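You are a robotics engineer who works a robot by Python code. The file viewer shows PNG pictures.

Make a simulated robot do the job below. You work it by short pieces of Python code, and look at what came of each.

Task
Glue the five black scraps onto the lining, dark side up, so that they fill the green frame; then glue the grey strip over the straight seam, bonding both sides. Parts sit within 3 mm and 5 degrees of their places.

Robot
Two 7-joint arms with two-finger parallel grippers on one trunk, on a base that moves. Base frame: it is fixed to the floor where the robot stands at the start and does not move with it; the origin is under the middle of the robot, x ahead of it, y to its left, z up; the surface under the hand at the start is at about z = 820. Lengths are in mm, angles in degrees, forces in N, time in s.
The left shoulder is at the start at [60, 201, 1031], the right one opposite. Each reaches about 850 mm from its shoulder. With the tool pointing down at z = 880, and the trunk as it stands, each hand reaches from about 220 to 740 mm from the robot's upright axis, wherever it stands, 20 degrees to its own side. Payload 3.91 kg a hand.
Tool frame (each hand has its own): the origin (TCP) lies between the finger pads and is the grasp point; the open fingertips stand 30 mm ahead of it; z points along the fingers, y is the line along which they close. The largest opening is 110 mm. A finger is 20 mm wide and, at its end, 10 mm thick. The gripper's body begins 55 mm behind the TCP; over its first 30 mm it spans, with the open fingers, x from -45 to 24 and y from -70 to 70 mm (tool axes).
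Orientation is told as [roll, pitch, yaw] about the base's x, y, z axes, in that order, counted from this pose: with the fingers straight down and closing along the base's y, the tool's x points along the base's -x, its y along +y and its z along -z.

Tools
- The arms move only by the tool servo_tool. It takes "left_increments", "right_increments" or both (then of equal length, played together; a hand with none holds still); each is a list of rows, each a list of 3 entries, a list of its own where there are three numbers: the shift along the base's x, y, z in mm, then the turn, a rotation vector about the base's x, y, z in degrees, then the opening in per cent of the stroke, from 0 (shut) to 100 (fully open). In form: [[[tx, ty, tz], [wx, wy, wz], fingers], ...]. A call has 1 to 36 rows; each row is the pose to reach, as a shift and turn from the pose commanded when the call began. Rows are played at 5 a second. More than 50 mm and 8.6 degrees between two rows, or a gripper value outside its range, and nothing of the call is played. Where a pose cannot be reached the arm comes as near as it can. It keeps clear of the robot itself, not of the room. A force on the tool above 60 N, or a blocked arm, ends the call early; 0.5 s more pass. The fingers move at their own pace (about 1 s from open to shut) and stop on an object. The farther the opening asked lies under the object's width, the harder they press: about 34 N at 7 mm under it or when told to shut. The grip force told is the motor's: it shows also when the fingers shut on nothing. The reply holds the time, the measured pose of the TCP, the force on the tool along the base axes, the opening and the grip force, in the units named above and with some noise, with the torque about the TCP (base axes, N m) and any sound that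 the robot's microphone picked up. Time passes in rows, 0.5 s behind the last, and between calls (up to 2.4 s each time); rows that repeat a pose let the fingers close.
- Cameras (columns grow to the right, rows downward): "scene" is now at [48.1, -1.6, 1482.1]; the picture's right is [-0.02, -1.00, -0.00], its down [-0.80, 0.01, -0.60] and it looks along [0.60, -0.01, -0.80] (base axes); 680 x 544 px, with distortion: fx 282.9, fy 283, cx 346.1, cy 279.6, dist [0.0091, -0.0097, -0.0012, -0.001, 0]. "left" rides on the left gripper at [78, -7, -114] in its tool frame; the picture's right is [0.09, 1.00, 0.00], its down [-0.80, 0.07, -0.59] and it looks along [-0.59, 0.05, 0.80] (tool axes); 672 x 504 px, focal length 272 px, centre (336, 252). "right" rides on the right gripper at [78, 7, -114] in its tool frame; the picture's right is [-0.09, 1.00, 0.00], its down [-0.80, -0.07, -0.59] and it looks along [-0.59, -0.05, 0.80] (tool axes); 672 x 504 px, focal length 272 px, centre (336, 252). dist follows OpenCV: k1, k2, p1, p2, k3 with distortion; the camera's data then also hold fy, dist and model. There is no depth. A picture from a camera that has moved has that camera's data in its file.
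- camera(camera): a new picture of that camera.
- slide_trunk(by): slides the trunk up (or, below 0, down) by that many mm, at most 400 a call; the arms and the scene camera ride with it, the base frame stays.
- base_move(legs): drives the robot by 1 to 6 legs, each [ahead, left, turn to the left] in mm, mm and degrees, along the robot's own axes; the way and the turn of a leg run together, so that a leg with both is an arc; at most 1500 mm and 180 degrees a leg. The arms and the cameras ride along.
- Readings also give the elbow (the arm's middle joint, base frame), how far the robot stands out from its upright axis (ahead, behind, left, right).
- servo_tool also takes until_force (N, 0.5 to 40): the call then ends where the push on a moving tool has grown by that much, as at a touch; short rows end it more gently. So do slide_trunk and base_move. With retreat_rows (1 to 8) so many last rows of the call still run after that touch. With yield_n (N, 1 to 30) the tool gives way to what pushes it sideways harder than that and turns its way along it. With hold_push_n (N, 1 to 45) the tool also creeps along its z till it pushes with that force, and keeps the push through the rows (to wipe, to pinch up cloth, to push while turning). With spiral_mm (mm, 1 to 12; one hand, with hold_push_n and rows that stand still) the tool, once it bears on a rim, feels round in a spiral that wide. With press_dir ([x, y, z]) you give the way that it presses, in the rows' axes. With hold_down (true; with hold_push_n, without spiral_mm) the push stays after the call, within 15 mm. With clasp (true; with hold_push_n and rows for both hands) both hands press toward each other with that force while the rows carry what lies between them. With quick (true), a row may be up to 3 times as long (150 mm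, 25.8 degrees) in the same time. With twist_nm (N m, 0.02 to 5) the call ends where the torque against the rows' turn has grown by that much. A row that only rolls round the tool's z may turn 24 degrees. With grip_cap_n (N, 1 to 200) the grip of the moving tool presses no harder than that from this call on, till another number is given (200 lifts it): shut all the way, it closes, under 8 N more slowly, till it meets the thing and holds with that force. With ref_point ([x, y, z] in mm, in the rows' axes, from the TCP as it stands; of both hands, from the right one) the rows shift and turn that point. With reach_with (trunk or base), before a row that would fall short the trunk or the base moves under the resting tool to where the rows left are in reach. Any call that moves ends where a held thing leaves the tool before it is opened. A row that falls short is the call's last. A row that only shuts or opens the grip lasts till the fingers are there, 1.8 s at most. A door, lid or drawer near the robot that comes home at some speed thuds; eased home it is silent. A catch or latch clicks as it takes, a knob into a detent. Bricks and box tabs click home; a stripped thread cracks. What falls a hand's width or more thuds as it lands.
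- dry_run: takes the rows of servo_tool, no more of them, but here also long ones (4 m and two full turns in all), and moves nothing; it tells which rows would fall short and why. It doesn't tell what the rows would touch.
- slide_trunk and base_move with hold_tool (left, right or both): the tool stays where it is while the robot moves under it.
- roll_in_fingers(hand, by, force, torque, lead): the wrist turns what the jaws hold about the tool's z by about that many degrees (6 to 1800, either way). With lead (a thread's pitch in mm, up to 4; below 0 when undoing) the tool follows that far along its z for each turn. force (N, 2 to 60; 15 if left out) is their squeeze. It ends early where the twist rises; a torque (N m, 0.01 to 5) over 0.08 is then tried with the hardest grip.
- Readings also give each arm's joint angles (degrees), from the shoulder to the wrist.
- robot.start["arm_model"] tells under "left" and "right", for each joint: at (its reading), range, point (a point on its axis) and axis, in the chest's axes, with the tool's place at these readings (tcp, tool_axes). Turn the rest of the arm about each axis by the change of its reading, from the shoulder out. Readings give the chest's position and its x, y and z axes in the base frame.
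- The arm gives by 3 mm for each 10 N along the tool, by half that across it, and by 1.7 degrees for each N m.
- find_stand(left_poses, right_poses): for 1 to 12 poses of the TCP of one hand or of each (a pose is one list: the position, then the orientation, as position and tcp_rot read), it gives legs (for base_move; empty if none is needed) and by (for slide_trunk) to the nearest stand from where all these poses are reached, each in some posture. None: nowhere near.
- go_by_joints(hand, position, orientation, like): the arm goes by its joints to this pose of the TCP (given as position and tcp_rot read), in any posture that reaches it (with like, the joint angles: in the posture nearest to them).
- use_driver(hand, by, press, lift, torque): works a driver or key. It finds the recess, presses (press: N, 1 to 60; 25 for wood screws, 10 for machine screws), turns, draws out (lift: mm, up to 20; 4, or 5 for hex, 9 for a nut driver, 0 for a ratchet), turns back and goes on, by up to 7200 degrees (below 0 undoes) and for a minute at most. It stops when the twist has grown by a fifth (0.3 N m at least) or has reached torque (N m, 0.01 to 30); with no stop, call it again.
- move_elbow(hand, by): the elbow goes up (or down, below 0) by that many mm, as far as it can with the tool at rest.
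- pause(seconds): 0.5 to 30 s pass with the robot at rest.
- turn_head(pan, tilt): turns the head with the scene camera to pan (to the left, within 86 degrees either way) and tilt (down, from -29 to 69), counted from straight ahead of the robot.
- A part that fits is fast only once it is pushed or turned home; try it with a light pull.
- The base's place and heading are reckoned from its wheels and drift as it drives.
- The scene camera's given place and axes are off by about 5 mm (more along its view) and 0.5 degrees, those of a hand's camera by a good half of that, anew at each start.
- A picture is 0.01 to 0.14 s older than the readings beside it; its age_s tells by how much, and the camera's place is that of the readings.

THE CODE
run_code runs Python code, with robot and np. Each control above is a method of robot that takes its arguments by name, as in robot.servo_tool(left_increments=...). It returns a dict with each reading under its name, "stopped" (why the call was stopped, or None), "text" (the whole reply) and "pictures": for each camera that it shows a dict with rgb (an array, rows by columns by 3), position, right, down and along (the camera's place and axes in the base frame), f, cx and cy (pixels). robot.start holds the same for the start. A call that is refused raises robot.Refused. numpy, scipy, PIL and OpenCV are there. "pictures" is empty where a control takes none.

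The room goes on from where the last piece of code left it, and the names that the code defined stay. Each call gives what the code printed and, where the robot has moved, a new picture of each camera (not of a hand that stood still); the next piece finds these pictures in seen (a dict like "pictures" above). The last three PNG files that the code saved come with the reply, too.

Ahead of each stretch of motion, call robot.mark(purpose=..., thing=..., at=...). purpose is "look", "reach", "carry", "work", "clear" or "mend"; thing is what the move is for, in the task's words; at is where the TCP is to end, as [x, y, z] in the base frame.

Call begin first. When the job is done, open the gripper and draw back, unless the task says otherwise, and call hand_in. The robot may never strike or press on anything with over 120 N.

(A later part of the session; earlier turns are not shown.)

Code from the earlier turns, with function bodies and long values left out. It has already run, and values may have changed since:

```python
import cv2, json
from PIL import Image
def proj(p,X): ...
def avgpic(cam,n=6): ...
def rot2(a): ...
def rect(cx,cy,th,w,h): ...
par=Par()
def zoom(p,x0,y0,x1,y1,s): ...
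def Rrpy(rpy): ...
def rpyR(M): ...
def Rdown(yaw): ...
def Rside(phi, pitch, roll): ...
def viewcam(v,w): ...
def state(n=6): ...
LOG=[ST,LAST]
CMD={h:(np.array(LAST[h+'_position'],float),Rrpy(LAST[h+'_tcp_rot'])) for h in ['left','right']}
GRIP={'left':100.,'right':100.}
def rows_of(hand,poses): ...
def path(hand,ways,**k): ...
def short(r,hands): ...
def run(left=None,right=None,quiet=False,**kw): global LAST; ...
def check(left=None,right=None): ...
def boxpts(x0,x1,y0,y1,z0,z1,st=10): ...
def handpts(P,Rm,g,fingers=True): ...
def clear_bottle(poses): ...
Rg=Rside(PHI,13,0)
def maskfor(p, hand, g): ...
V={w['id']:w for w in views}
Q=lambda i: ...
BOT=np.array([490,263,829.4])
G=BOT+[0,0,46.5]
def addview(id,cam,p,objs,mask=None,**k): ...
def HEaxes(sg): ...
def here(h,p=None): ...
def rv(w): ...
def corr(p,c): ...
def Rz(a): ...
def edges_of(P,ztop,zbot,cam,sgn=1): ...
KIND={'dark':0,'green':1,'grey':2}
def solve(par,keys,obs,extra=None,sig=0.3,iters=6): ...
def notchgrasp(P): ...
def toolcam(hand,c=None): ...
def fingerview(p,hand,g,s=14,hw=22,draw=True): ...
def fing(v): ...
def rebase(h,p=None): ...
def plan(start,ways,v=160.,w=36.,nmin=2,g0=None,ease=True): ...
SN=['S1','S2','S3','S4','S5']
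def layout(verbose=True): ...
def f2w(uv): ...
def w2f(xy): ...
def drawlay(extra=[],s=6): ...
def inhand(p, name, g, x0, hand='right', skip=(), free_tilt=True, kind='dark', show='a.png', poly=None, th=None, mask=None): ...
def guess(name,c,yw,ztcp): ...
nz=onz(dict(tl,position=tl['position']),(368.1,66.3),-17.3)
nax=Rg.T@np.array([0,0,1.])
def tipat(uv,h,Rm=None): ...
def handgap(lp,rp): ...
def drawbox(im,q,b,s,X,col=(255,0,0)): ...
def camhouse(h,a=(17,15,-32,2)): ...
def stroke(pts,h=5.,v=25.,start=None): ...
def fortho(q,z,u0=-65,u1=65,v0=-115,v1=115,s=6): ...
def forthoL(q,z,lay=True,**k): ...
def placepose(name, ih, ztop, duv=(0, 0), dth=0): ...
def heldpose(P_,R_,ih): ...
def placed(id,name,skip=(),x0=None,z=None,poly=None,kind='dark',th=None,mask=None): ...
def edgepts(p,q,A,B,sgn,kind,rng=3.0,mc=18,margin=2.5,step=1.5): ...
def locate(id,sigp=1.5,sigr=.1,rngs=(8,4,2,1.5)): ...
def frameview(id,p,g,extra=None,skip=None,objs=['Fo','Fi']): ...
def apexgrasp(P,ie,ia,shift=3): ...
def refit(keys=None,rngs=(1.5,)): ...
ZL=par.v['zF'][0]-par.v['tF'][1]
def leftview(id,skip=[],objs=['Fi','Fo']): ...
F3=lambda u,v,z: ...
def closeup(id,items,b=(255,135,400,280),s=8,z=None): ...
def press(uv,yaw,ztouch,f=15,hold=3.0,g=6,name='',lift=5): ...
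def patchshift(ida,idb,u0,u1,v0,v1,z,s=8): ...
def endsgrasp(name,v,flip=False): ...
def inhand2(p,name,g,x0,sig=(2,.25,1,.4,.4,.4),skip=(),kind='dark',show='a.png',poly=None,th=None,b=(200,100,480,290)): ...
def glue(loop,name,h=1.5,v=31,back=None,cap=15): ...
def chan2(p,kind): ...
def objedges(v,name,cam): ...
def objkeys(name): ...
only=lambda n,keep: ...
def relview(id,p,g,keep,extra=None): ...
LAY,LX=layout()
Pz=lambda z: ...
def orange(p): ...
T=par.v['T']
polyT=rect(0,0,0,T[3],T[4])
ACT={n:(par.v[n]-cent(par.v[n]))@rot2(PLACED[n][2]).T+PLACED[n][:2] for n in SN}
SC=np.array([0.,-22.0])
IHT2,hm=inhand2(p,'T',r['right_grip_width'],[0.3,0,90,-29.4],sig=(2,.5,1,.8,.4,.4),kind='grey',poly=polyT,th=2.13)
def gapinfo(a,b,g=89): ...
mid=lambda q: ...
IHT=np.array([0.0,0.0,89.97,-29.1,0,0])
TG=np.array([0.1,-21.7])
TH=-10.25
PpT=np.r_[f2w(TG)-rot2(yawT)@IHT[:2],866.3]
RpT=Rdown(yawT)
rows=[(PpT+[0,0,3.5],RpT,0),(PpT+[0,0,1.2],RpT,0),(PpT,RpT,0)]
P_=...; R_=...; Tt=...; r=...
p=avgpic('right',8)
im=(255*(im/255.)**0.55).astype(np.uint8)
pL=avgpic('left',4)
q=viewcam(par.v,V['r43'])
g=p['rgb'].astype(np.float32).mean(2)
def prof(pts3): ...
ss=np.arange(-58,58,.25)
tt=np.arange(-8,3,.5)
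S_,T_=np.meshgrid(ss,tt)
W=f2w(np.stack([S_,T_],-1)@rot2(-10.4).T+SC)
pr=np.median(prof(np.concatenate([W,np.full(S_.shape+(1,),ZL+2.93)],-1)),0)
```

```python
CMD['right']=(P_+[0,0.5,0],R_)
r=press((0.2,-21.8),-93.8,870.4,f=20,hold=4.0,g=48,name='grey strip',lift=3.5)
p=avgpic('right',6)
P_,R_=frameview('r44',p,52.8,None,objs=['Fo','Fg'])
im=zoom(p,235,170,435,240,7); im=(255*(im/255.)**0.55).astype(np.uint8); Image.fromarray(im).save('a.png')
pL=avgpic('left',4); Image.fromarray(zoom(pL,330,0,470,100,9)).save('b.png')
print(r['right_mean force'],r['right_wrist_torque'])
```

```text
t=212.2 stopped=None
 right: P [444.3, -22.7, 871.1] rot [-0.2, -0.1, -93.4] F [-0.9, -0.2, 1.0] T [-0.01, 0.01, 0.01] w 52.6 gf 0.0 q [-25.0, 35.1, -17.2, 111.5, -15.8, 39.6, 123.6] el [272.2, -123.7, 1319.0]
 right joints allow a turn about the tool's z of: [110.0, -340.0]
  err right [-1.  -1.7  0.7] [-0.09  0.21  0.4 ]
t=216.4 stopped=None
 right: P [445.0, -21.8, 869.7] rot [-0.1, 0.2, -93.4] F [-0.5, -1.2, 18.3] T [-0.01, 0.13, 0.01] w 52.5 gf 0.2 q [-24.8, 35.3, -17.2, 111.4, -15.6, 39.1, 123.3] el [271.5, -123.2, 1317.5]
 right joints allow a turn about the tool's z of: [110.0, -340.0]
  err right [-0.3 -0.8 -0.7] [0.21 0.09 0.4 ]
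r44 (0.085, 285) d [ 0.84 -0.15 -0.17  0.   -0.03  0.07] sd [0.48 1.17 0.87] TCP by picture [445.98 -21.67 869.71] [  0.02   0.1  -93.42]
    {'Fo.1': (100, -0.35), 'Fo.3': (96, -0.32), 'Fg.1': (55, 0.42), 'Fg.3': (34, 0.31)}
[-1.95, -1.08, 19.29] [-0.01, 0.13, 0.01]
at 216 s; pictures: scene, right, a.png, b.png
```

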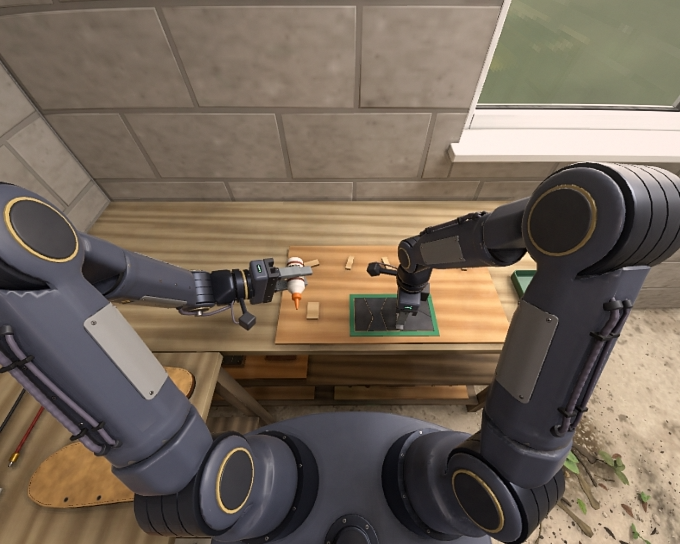

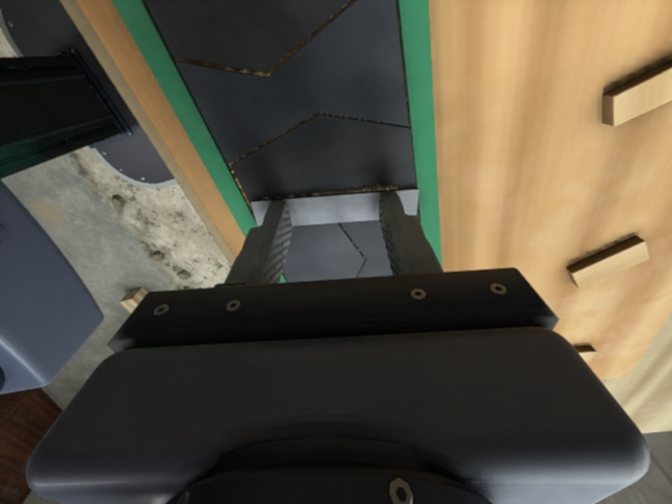

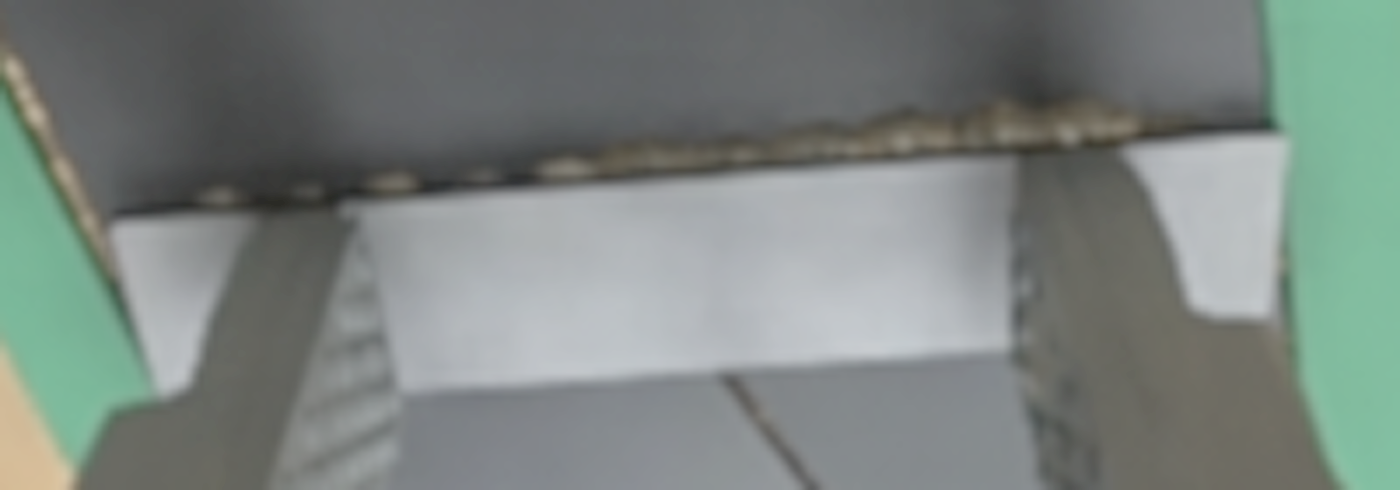

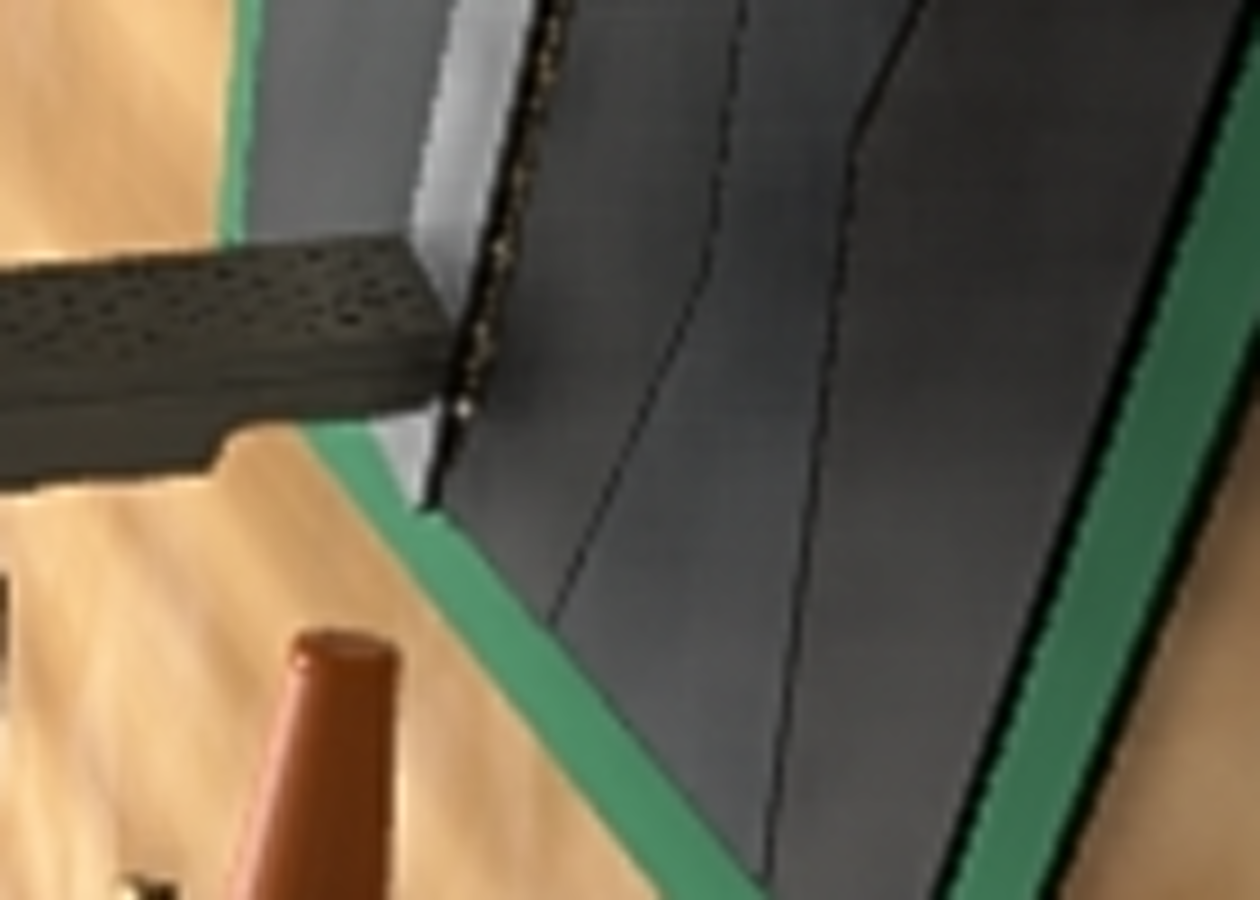

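```python
CMD['right']=(np.r_[P_[:2],P_[2]-6.0],R_)
Pc,Rc=CMD['right']
END=(np.array([445.,-22.,985.]),Rdown(-90))
pl=path('right',[(Pc+[0,0,16],Rc,48,60),END],v=150,w=40)
pl=[(a,b,48 if a[2]<882 else 100) for (a,b,c) in pl]
print([(a[0].round().tolist(),a[2]) for a in pl])
robot.mark(purpose='clear',thing='grey strip',at=END[0].round().tolist())
r=run(right=pl,grip_cap_n=200)
p=avgpic('right',8)
P_,R_=frameview('r45',p,110,None,objs=['Fo','Fg'])
q=viewcam(par.v,V['r45']); q['rgb']=p['rgb']
im,Tt=fortho(q,ZL+2.93); im=np.clip(im.astype(float)*1.3,0,255).astype(np.uint8); Image.fromarray(im).save('b.png')
for n in SN: cv2.polylines(im,[Tt(LAY[n])],True,(255,0,0),1,cv2.LINE_AA,4)
Image.fromarray(im).save('a.png')
```

```text
[([446.0, -22.0, 868.0], 48), ([446.0, -22.0, 880.0], 48), ([446.0, -22.0, 896.0], 100), ([446.0, -22.0, 919.0], 100), ([445.0, -22.0, 948.0], 100), ([445.0, -22.0, 972.0], 100), ([445.0, -22.0, 985.0], 100)]
t=218.2 stopped=None
 right: P [443.8, -22.2, 985.5] rot [-0.1, 0.3, -90.2] F [0.2, 0.4, 0.6] T [0.06, -0.02, -0.02] w 109.3 gf 0.1 q [-30.4, 21.9, -16.4, 105.1, -15.2, 59.9, 120.5] el [211.3, -159.2, 1348.7]
 right joints allow a turn about the tool's z of: [120.0, -330.0]
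  err right [-1.2 -0.2  0.5] [ 0.3  0.1 -0.2]
r45 (0.083, 713) d [ 0.82  0.63 -0.87 -0.01  0.03 -0.02] sd [0.47 0.48 0.45] TCP by picture [443.78 -21.24 984.45] [ -0.11   0.1  -90.23]
    {'Fo.0': (73, -0.39), 'Fo.1': (165, -0.32), 'Fo.3': (175, -0.28), 'Fg.0': (60, 0.36), 'Fg.1': (138, 0.29), 'Fg.3': (102, 0.26)}
at 218 s; pictures: scene, right, b.png, a.png
```

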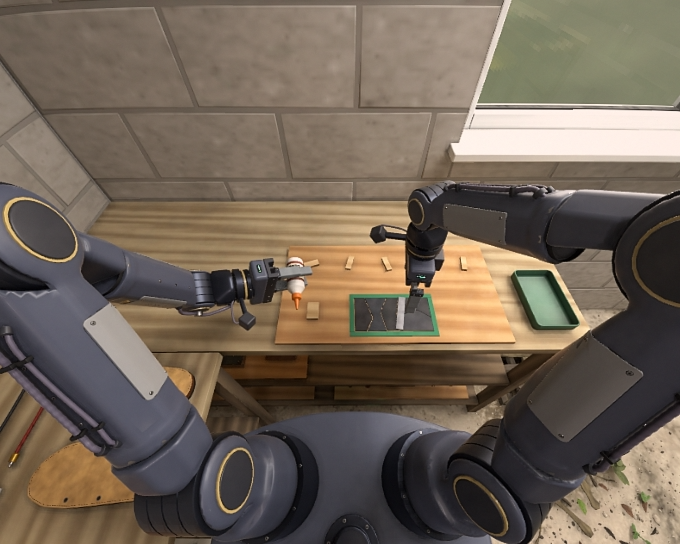

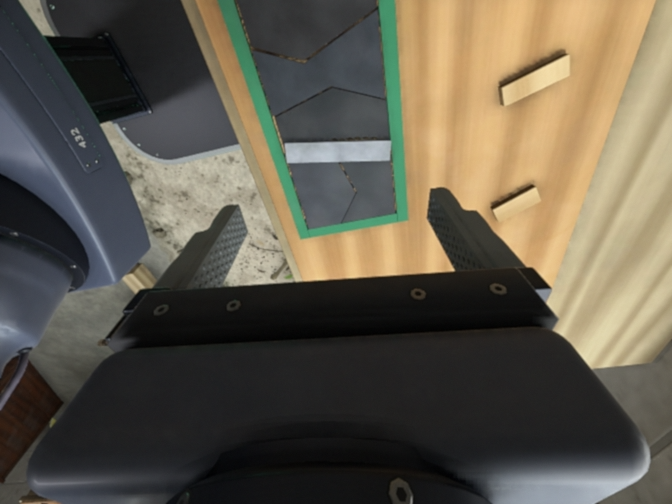

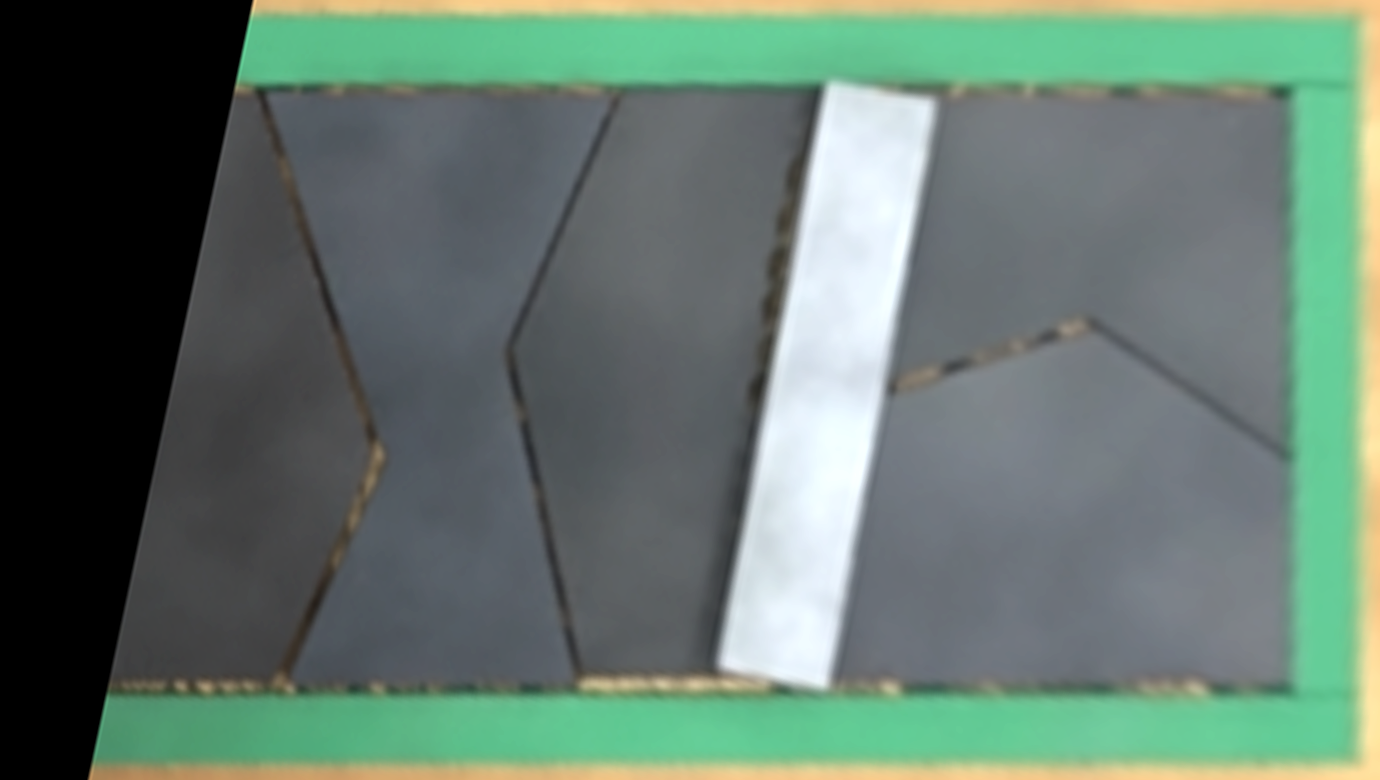

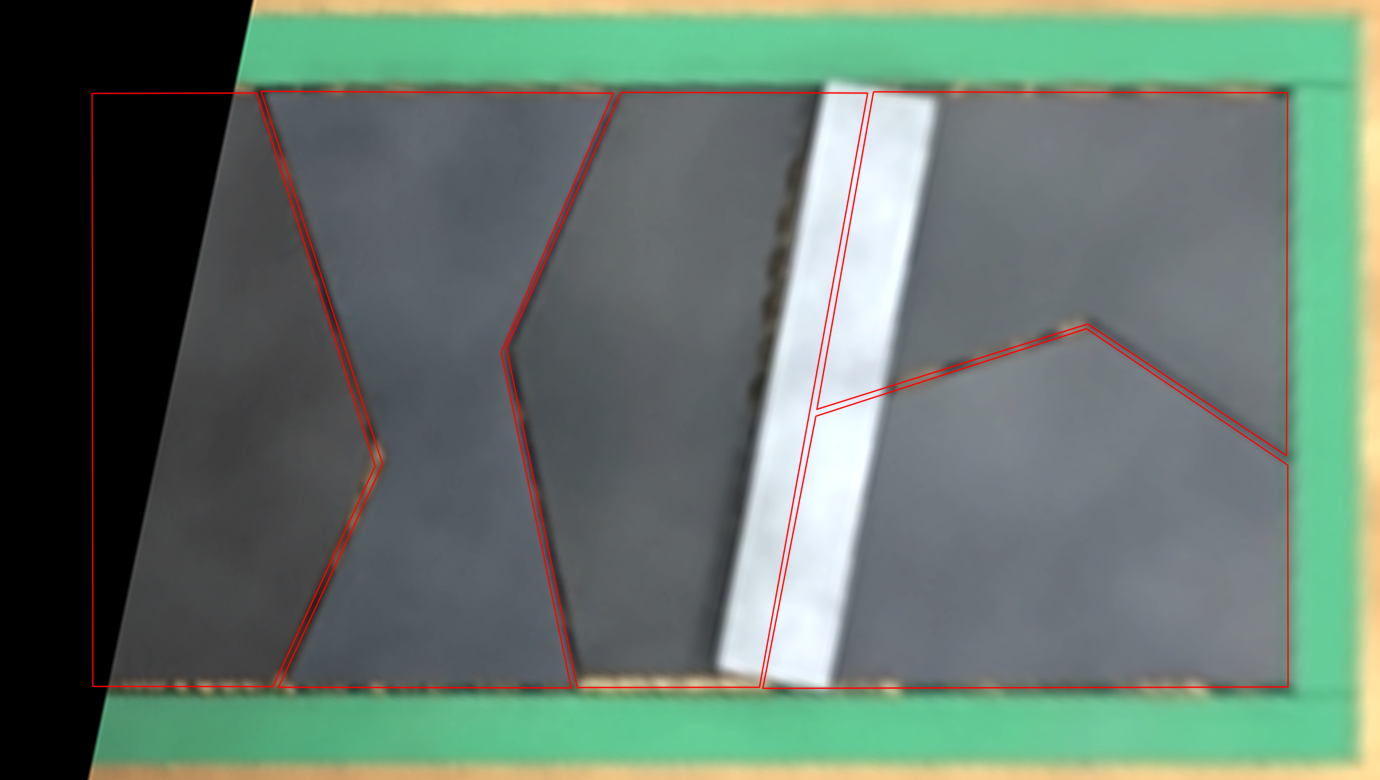

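```python
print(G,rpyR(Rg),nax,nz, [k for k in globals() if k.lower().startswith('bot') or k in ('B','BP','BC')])
rr=robot.camera(camera='left'); 
off=np.mean([np.array(x['left_position']) for x in LOG[-5:]],0)-CMD['left'][0]; print('offset',off)
Hm=G-off+[0,0,1.2]
pl=path('left',[(np.array([468.,258.,938.]),Rside(-60,14.5,45)),(Hm+[0,0,24],Rside(-60,13,4)),(Hm+[0,0,9],Rg,None,50)],v=150,w=40)
for a in pl:
    X=handpts(a[0]+off,a[1],34); ax=a[1]@nax; tip=a[0]+off+a[1]@nz
    print(a[0].round(1),round(X[:,2].min(),1),'base',(tip-ax*123).round(),'axis',ax.round(2),gapinfo(a,CMD['right'],100)[0])
check(left=pl+[(Hm,Rg,0)])
```

```text
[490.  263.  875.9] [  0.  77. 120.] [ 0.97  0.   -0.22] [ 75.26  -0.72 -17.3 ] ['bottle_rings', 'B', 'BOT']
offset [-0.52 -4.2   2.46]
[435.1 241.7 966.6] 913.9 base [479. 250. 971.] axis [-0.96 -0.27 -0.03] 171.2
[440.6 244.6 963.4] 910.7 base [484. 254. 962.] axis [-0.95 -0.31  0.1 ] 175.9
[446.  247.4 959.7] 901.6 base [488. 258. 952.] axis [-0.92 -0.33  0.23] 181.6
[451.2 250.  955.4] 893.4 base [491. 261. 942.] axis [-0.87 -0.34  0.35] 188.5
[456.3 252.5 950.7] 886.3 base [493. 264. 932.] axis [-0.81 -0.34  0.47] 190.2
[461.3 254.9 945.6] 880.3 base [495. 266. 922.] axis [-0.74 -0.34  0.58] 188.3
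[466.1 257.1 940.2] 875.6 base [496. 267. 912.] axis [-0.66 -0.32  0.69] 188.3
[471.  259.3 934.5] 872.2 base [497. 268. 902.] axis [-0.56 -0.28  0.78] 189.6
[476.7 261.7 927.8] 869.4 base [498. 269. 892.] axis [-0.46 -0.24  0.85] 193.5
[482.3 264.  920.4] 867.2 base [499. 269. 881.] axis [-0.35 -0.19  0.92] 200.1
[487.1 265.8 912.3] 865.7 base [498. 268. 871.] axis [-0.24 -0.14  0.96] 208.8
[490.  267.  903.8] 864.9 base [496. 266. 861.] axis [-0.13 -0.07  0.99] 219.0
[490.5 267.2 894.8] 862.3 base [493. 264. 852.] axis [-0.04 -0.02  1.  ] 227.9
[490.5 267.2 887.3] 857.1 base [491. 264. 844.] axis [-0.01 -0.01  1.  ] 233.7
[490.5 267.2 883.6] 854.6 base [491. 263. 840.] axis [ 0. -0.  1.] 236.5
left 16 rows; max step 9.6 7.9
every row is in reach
at 218 s; pictures: scene
```

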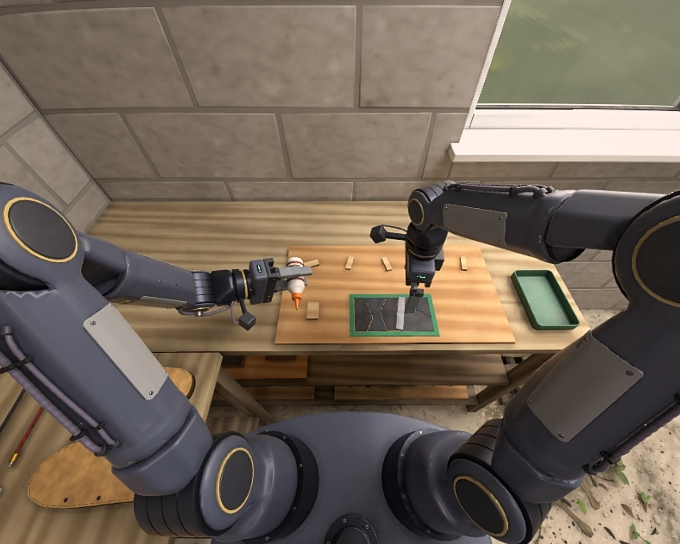

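```python
robot.mark(purpose='carry',thing='glue bottle',at=G.round().tolist())
r=run(left=pl,grip_cap_n=6)
s=avgpic('scene',4); qs=corr(s,par.v['c_scene'])
Pm=np.array(r['left_position']); Rm_=Rrpy(r['left_tcp_rot']); ax=Rm_@nax; tip=Pm+Rm_@nz
print(tip,ax,BOT if not callable(BOT) else '')
b=(255,235,345,325); im=zoom(s,*b,11)
for X in (tip-ax*1.2,np.r_[tip[:2],840]): cv2.circle(im,tuple(((proj(qs,X)+.5-b[:2])*11).astype(int)),3,(0,0,255),-1)
Image.fromarray(im).save('a.png')
```

```text
t=221.6 stopped=None
 left: P [490.4, 263.2, 886.2] rot [0.4, 76.9, 120.4] F [-0.4, -0.6, -1.1] T [-0.01, -0.01, -0.01] w 37.1 gf 7.8 q [7.2, 49.2, -19.1, 106.0, 87.5, 72.1, 20.3] el [284.9, 413.4, 1227.8]
 left joints allow a turn about the tool's z of: [190.0, -150.0]
  err left [-0.1 -4.   2.6] [0.04 0.13 0.01]
[491.23 263.44 963.42] [ 0. -0.  1.] [490.  263.  829.4]
at 222 s; pictures: scene, left, a.png
```

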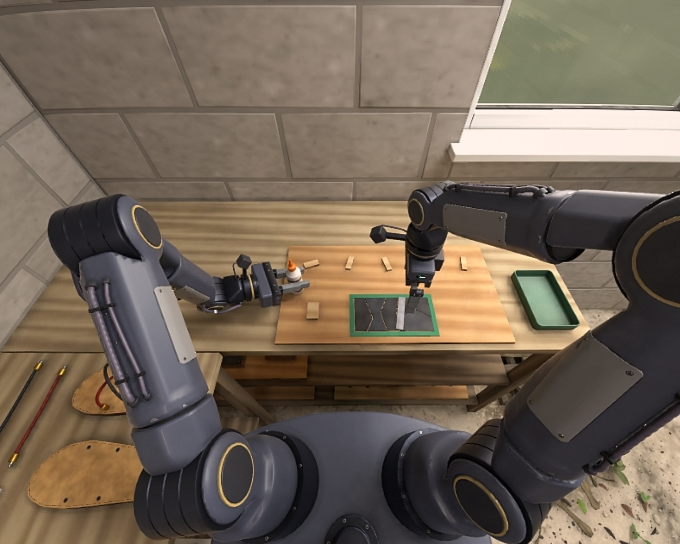

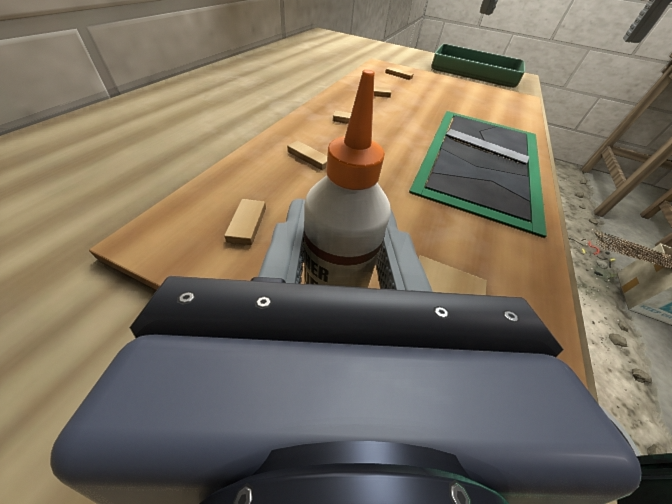

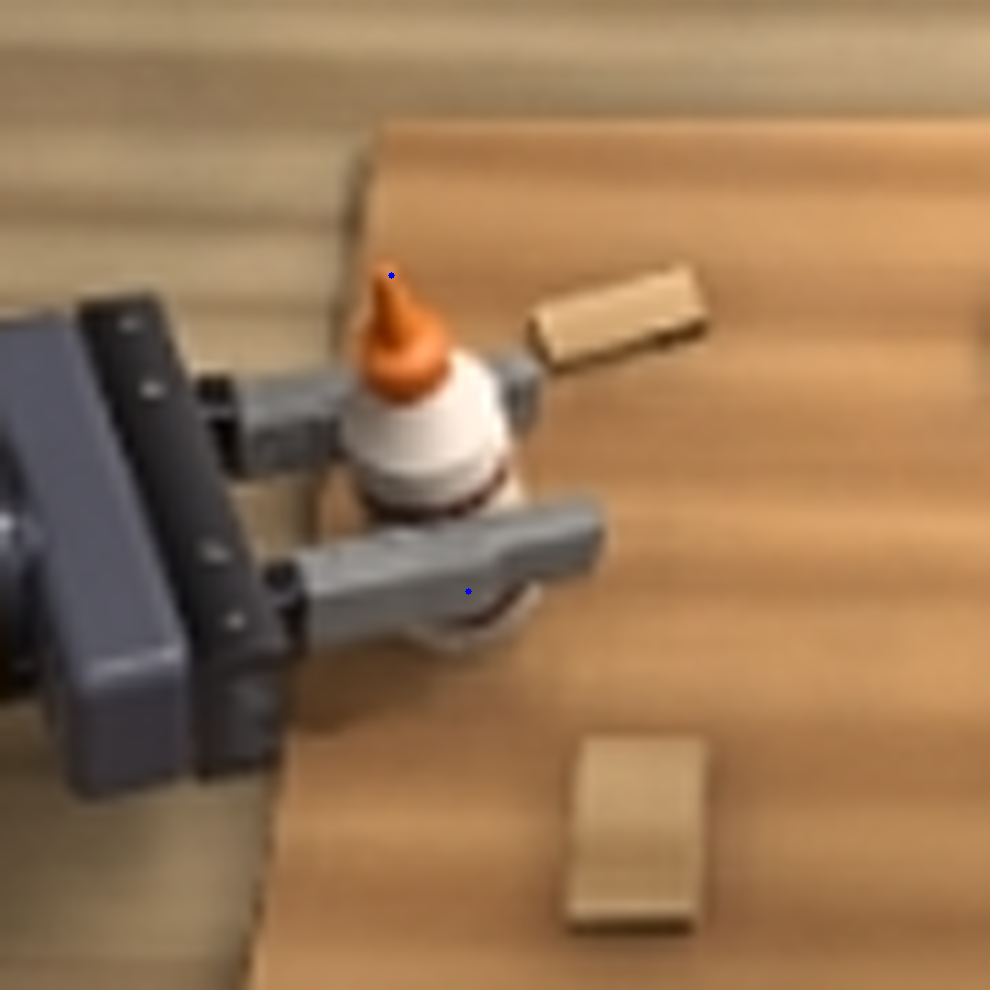

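```python
Pc,Rc=CMD['left']
rows=[(Pc-[0,0,d],Rc,0) for d in (3,5.5,7.5,9,10.2,11.2,12.2)]
robot.mark(purpose='carry',thing='glue bottle',at=G.round().tolist())
r=run(left=rows,until_force=2.0)
print(r['text'][:500])
```

```text
t=223.3 stopped=stopped in row 6 (left hand): the force on the tool changed by as much as was asked; the commanded pose now lies on the row's line, as far along as the tool got
 left: P [491.1, 262.4, 877.8] rot [0.0, 77.0, 120.1] F [0.0, -0.3, -0.6] T [0.03, 0.0, 0.01] w 37.1 gf 7.5 q [7.8, 50.5, -18.8, 105.6, 87.7, 72.2, 19.2] el [286.8, 409.6, 1219.2]
 left joints allow a turn about the tool's z of: [190.0, -150.0] | stopped in row 6 (left hand): the force on the tool changed by as much as was asked; the commanded pose now lies on the row's line, as far along as the tool got
  err left [ 0.6 -4.8  6.4] [-0.  -0.   0.1]
clock: 223.3
left_position: [491.1, 262.4, 877.8]
left_tcp_rot: [0.0, 77.0, 120.1]
left_contact_force: [0.0, -0.3, -0.6]
left_wrist_torque: [0.03, 0.0, 0.01]
left_grip_width: 37.1
left_finger_force: 7.5
left_joint angles: [7.8, 50.5, -18.8, 105.6, 87.7, 72.2, 19.2]
left_elbow: [286.8, 409.6, 1219.2]
right_position: [443.5, -21.5, 983.1]
right_tcp_rot: [-0.1, 0.2, -90.2]
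right_contact_force: [0.7, -0.9, 0.7]
right_wrist_torque: [-0.03, -0.02, -0.02]
right_grip_width: 109.3
right_finger_force: 0.1
at 223 s; pictures: scene, left
```

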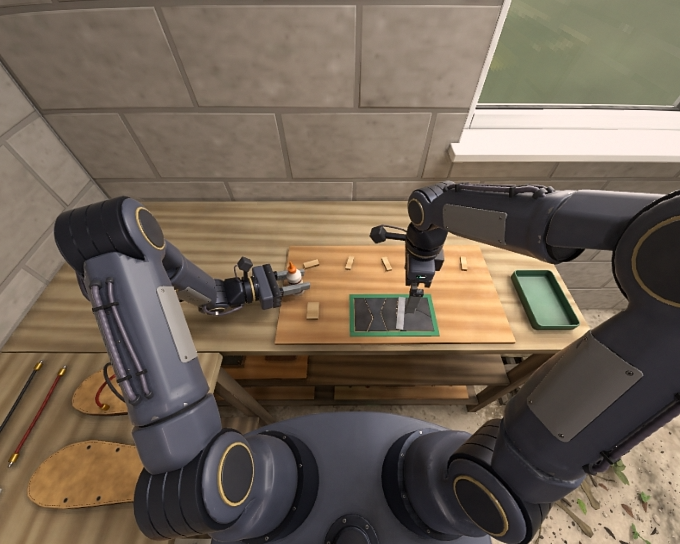

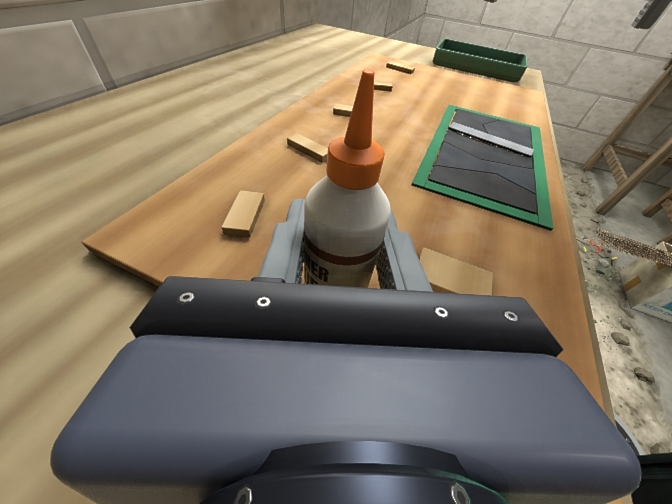

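```python
Pc,Rc=CMD['left']; zt=Rc[:,2]
GRIP['left']=70
back=Pc-zt*115+[0,0,28]
pl=[(Pc,Rc,70)]*3+path('left',[(Pc-zt*55,Rc,70,90),(back,Rc,70)],v=130,w=40)
print([a[0].round().tolist() for a in pl]); check(left=pl)
robot.mark(purpose='clear',thing='glue bottle',at=back.round().tolist())
r=run(left=pl,grip_cap_n=200)
s=avgpic('scene',6); Image.fromarray(zoom(s,230,225,590,355,4)).save('a.png')
pL=avgpic('left',6); Image.fromarray(zoom(pL,300,40,560,260,5)).save('b.png')
```

```text
[[491.0, 262.0, 878.0], [491.0, 262.0, 878.0], [491.0, 262.0, 878.0], [487.0, 269.0, 878.0], [480.0, 282.0, 881.0], [472.0, 295.0, 885.0], [464.0, 310.0, 890.0], [455.0, 325.0, 899.0], [446.0, 341.0, 913.0], [438.0, 353.0, 926.0], [435.0, 359.0, 932.0]]
left 11 rows; max step 23.1 0.0
every row is in reach
t=226.3 stopped=None
 left: P [434.8, 361.6, 931.0] rot [0.3, 76.8, 120.5] F [-0.3, -0.1, -0.4] T [0.04, 0.02, 0.0] w 77.1 gf 0.0 q [15.9, 38.4, -25.8, 106.4, 73.2, 82.8, 26.0] el [227.6, 442.5, 1260.6]
 left joints allow a turn about the tool's z of: [200.0, -140.0]
  err left [-0.1  2.3 -0.7] [0.14 0.16 0.11]
at 226 s; pictures: scene, left, a.png, b.png
```

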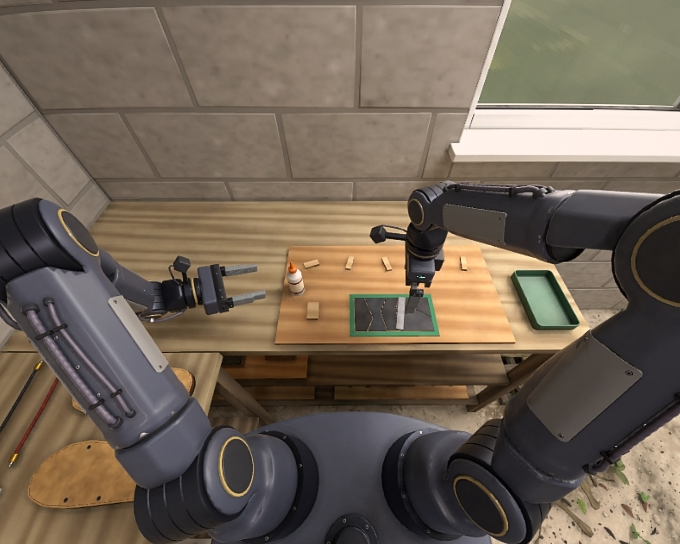

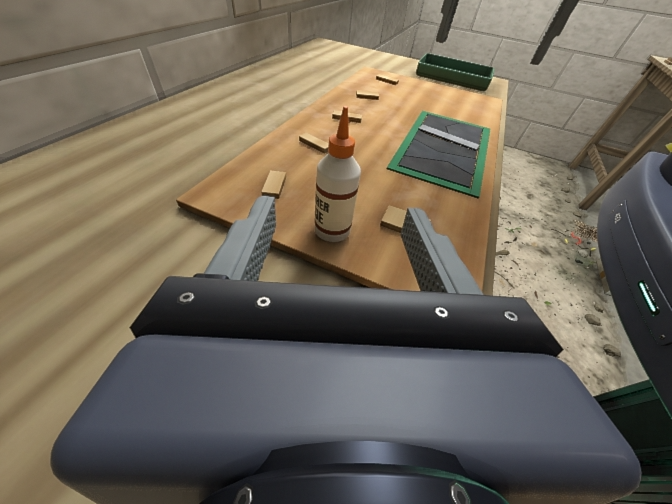

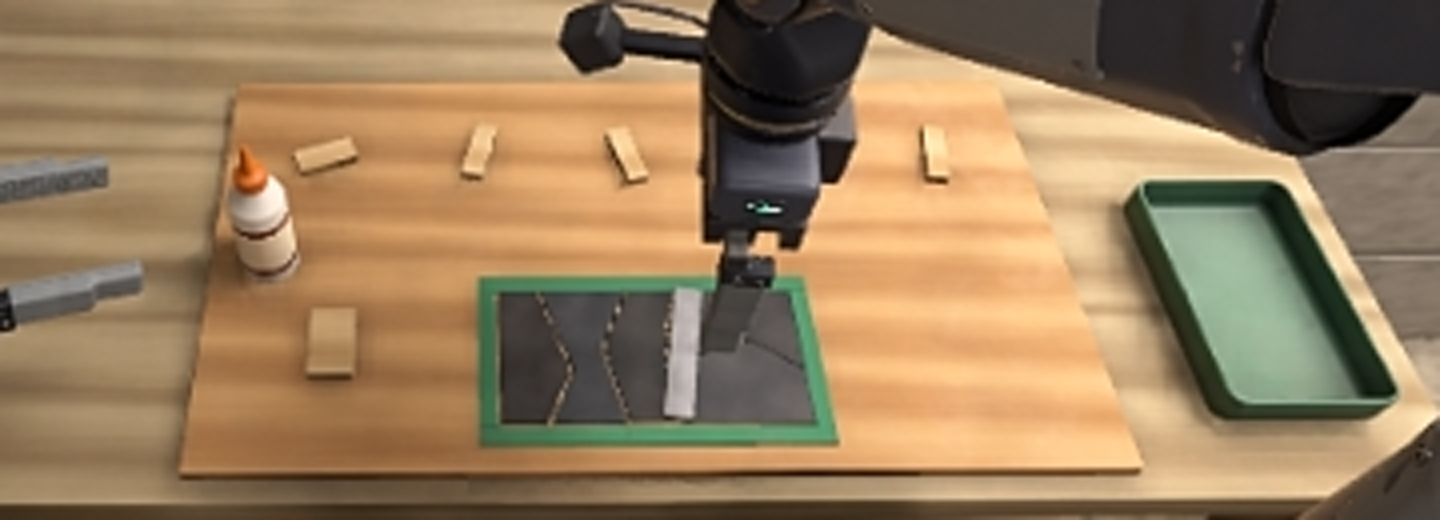

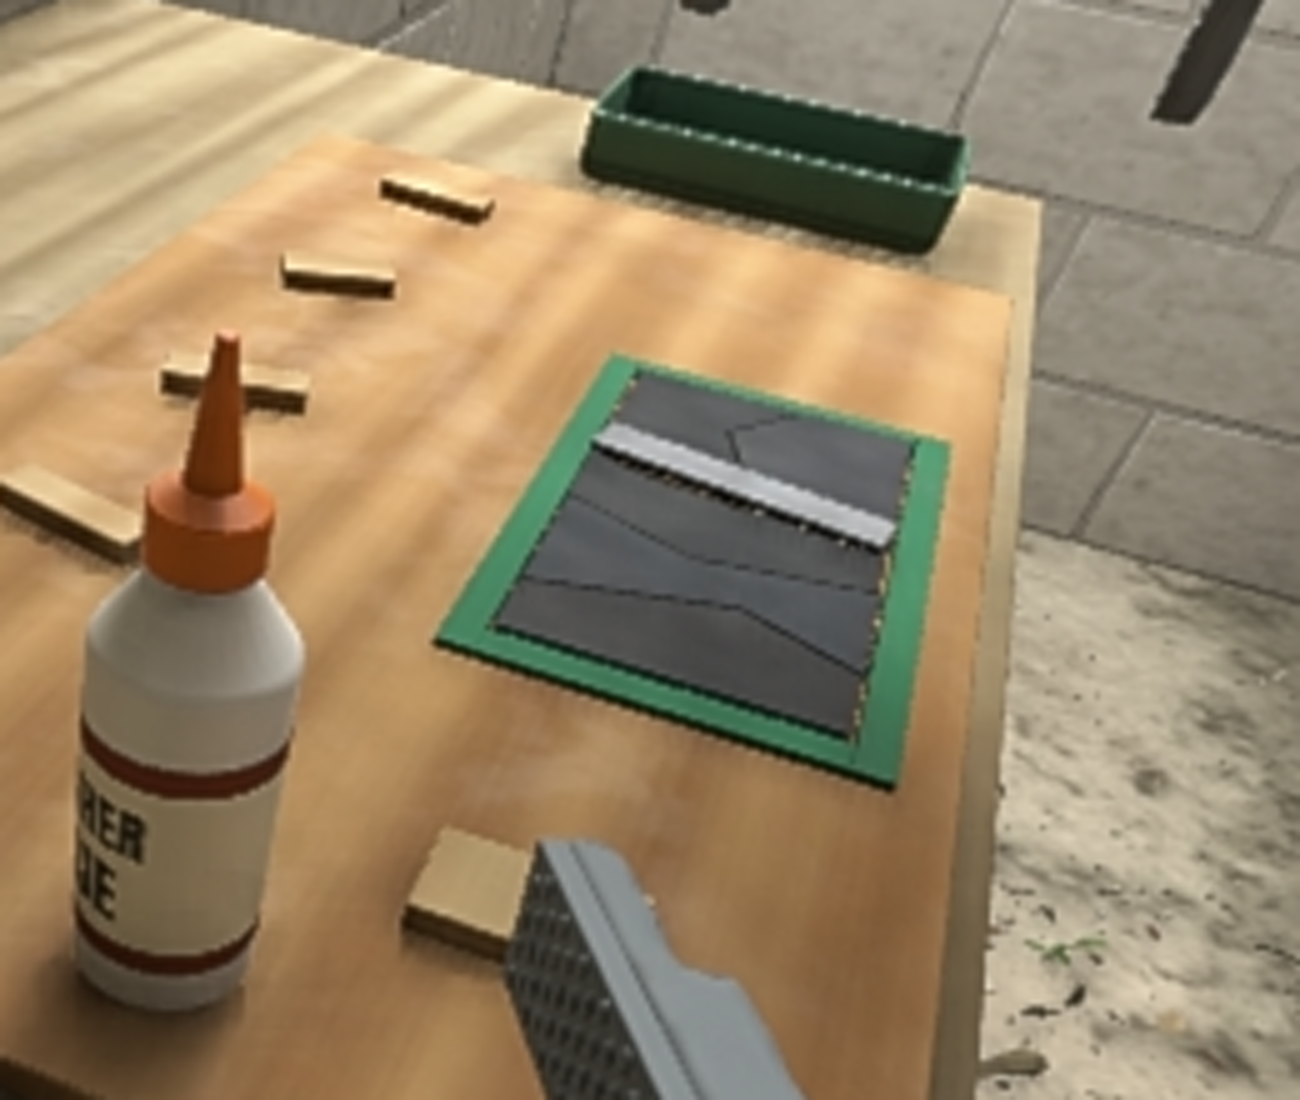

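```python
p=avgpic('right',8)
P_,R_=frameview('r46',p,110,None,objs=['Fo','Fg'])
xT=placed('r46','T',x0=[0.8,-21.8,-10.3],z=ZL+2.93+3.6,poly=polyT,kind='grey',th=0.01)
q=viewcam(par.v,V['r46']); q['rgb']=p['rgb']
im,Tt=fortho(q,ZL+2.93+3.6); im=np.clip(im.astype(float)*1.2,0,255).astype(np.uint8)
cv2.polylines(im,[Tt(rect(0,-21.0,-10.4,T[3],T[4]))],True,(255,0,0),1,cv2.LINE_AA,4); Image.fromarray(im).save('a.png')
s=avgpic('scene',8); Image.fromarray(forthoL(corr(s,par.v['c_scene']),ZL+2.5)).save('b.png')
print([ (x.get('clock'),k,x[k]) for x in LOG for k in x if 'sound' in k.lower()])
```

```text
r46 (0.078, 712) d [ 0.81  0.38  0.32 -0.03  0.01  0.04] sd [0.47 0.48 0.44] TCP by picture [444.06 -21.13 983.94] [ -0.19   0.1  -90.24]
    {'Fo.0': (73, -0.34), 'Fo.1': (165, -0.3), 'Fo.3': (176, -0.23), 'Fg.0': (60, 0.45), 'Fg.1': (139, 0.27), 'Fg.3': (99, 0.32)}
placed T [  0.89 -21.46 -10.48] off  {2: (23, -0.0), 3: (7, -0.02)}
[]
at 226 s; pictures: a.png, b.png
```

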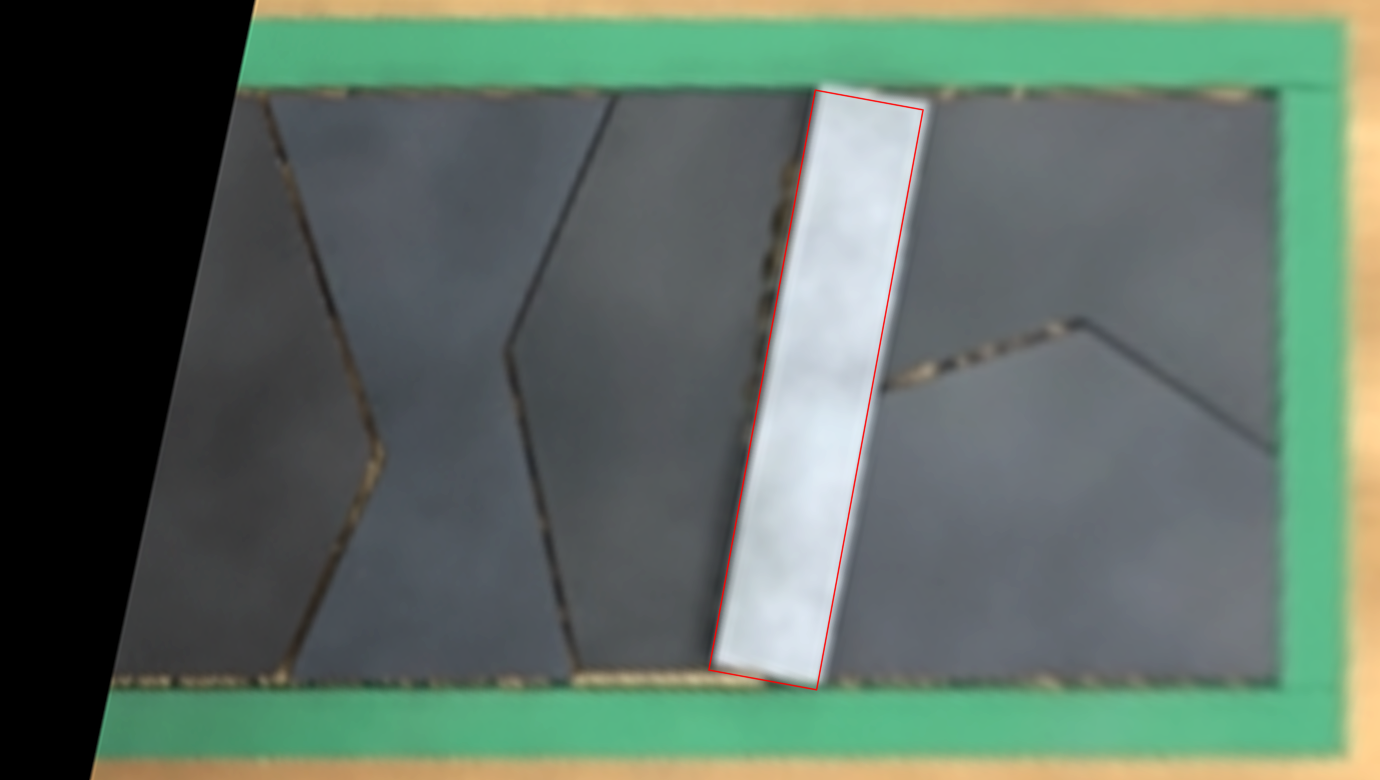

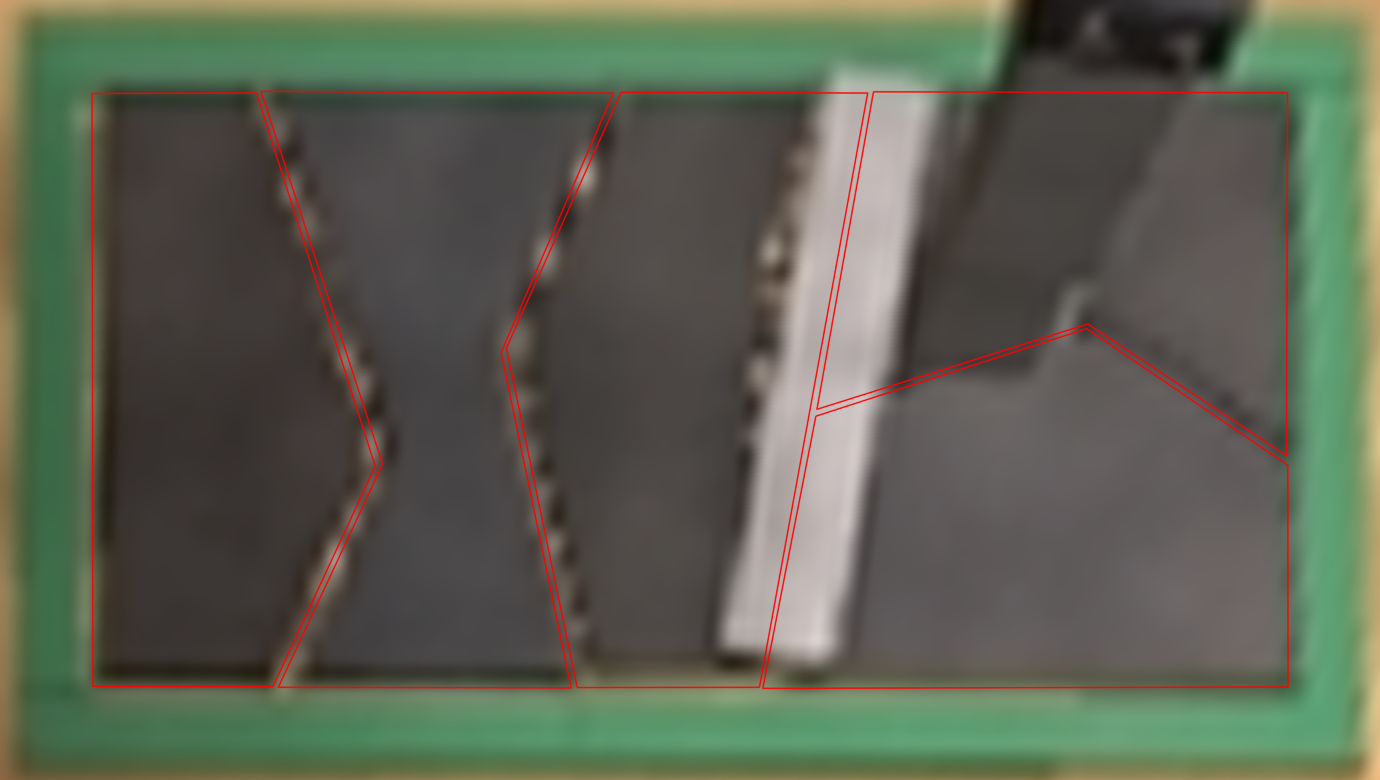

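Request:
hand_in()

```text
Handed in.
```

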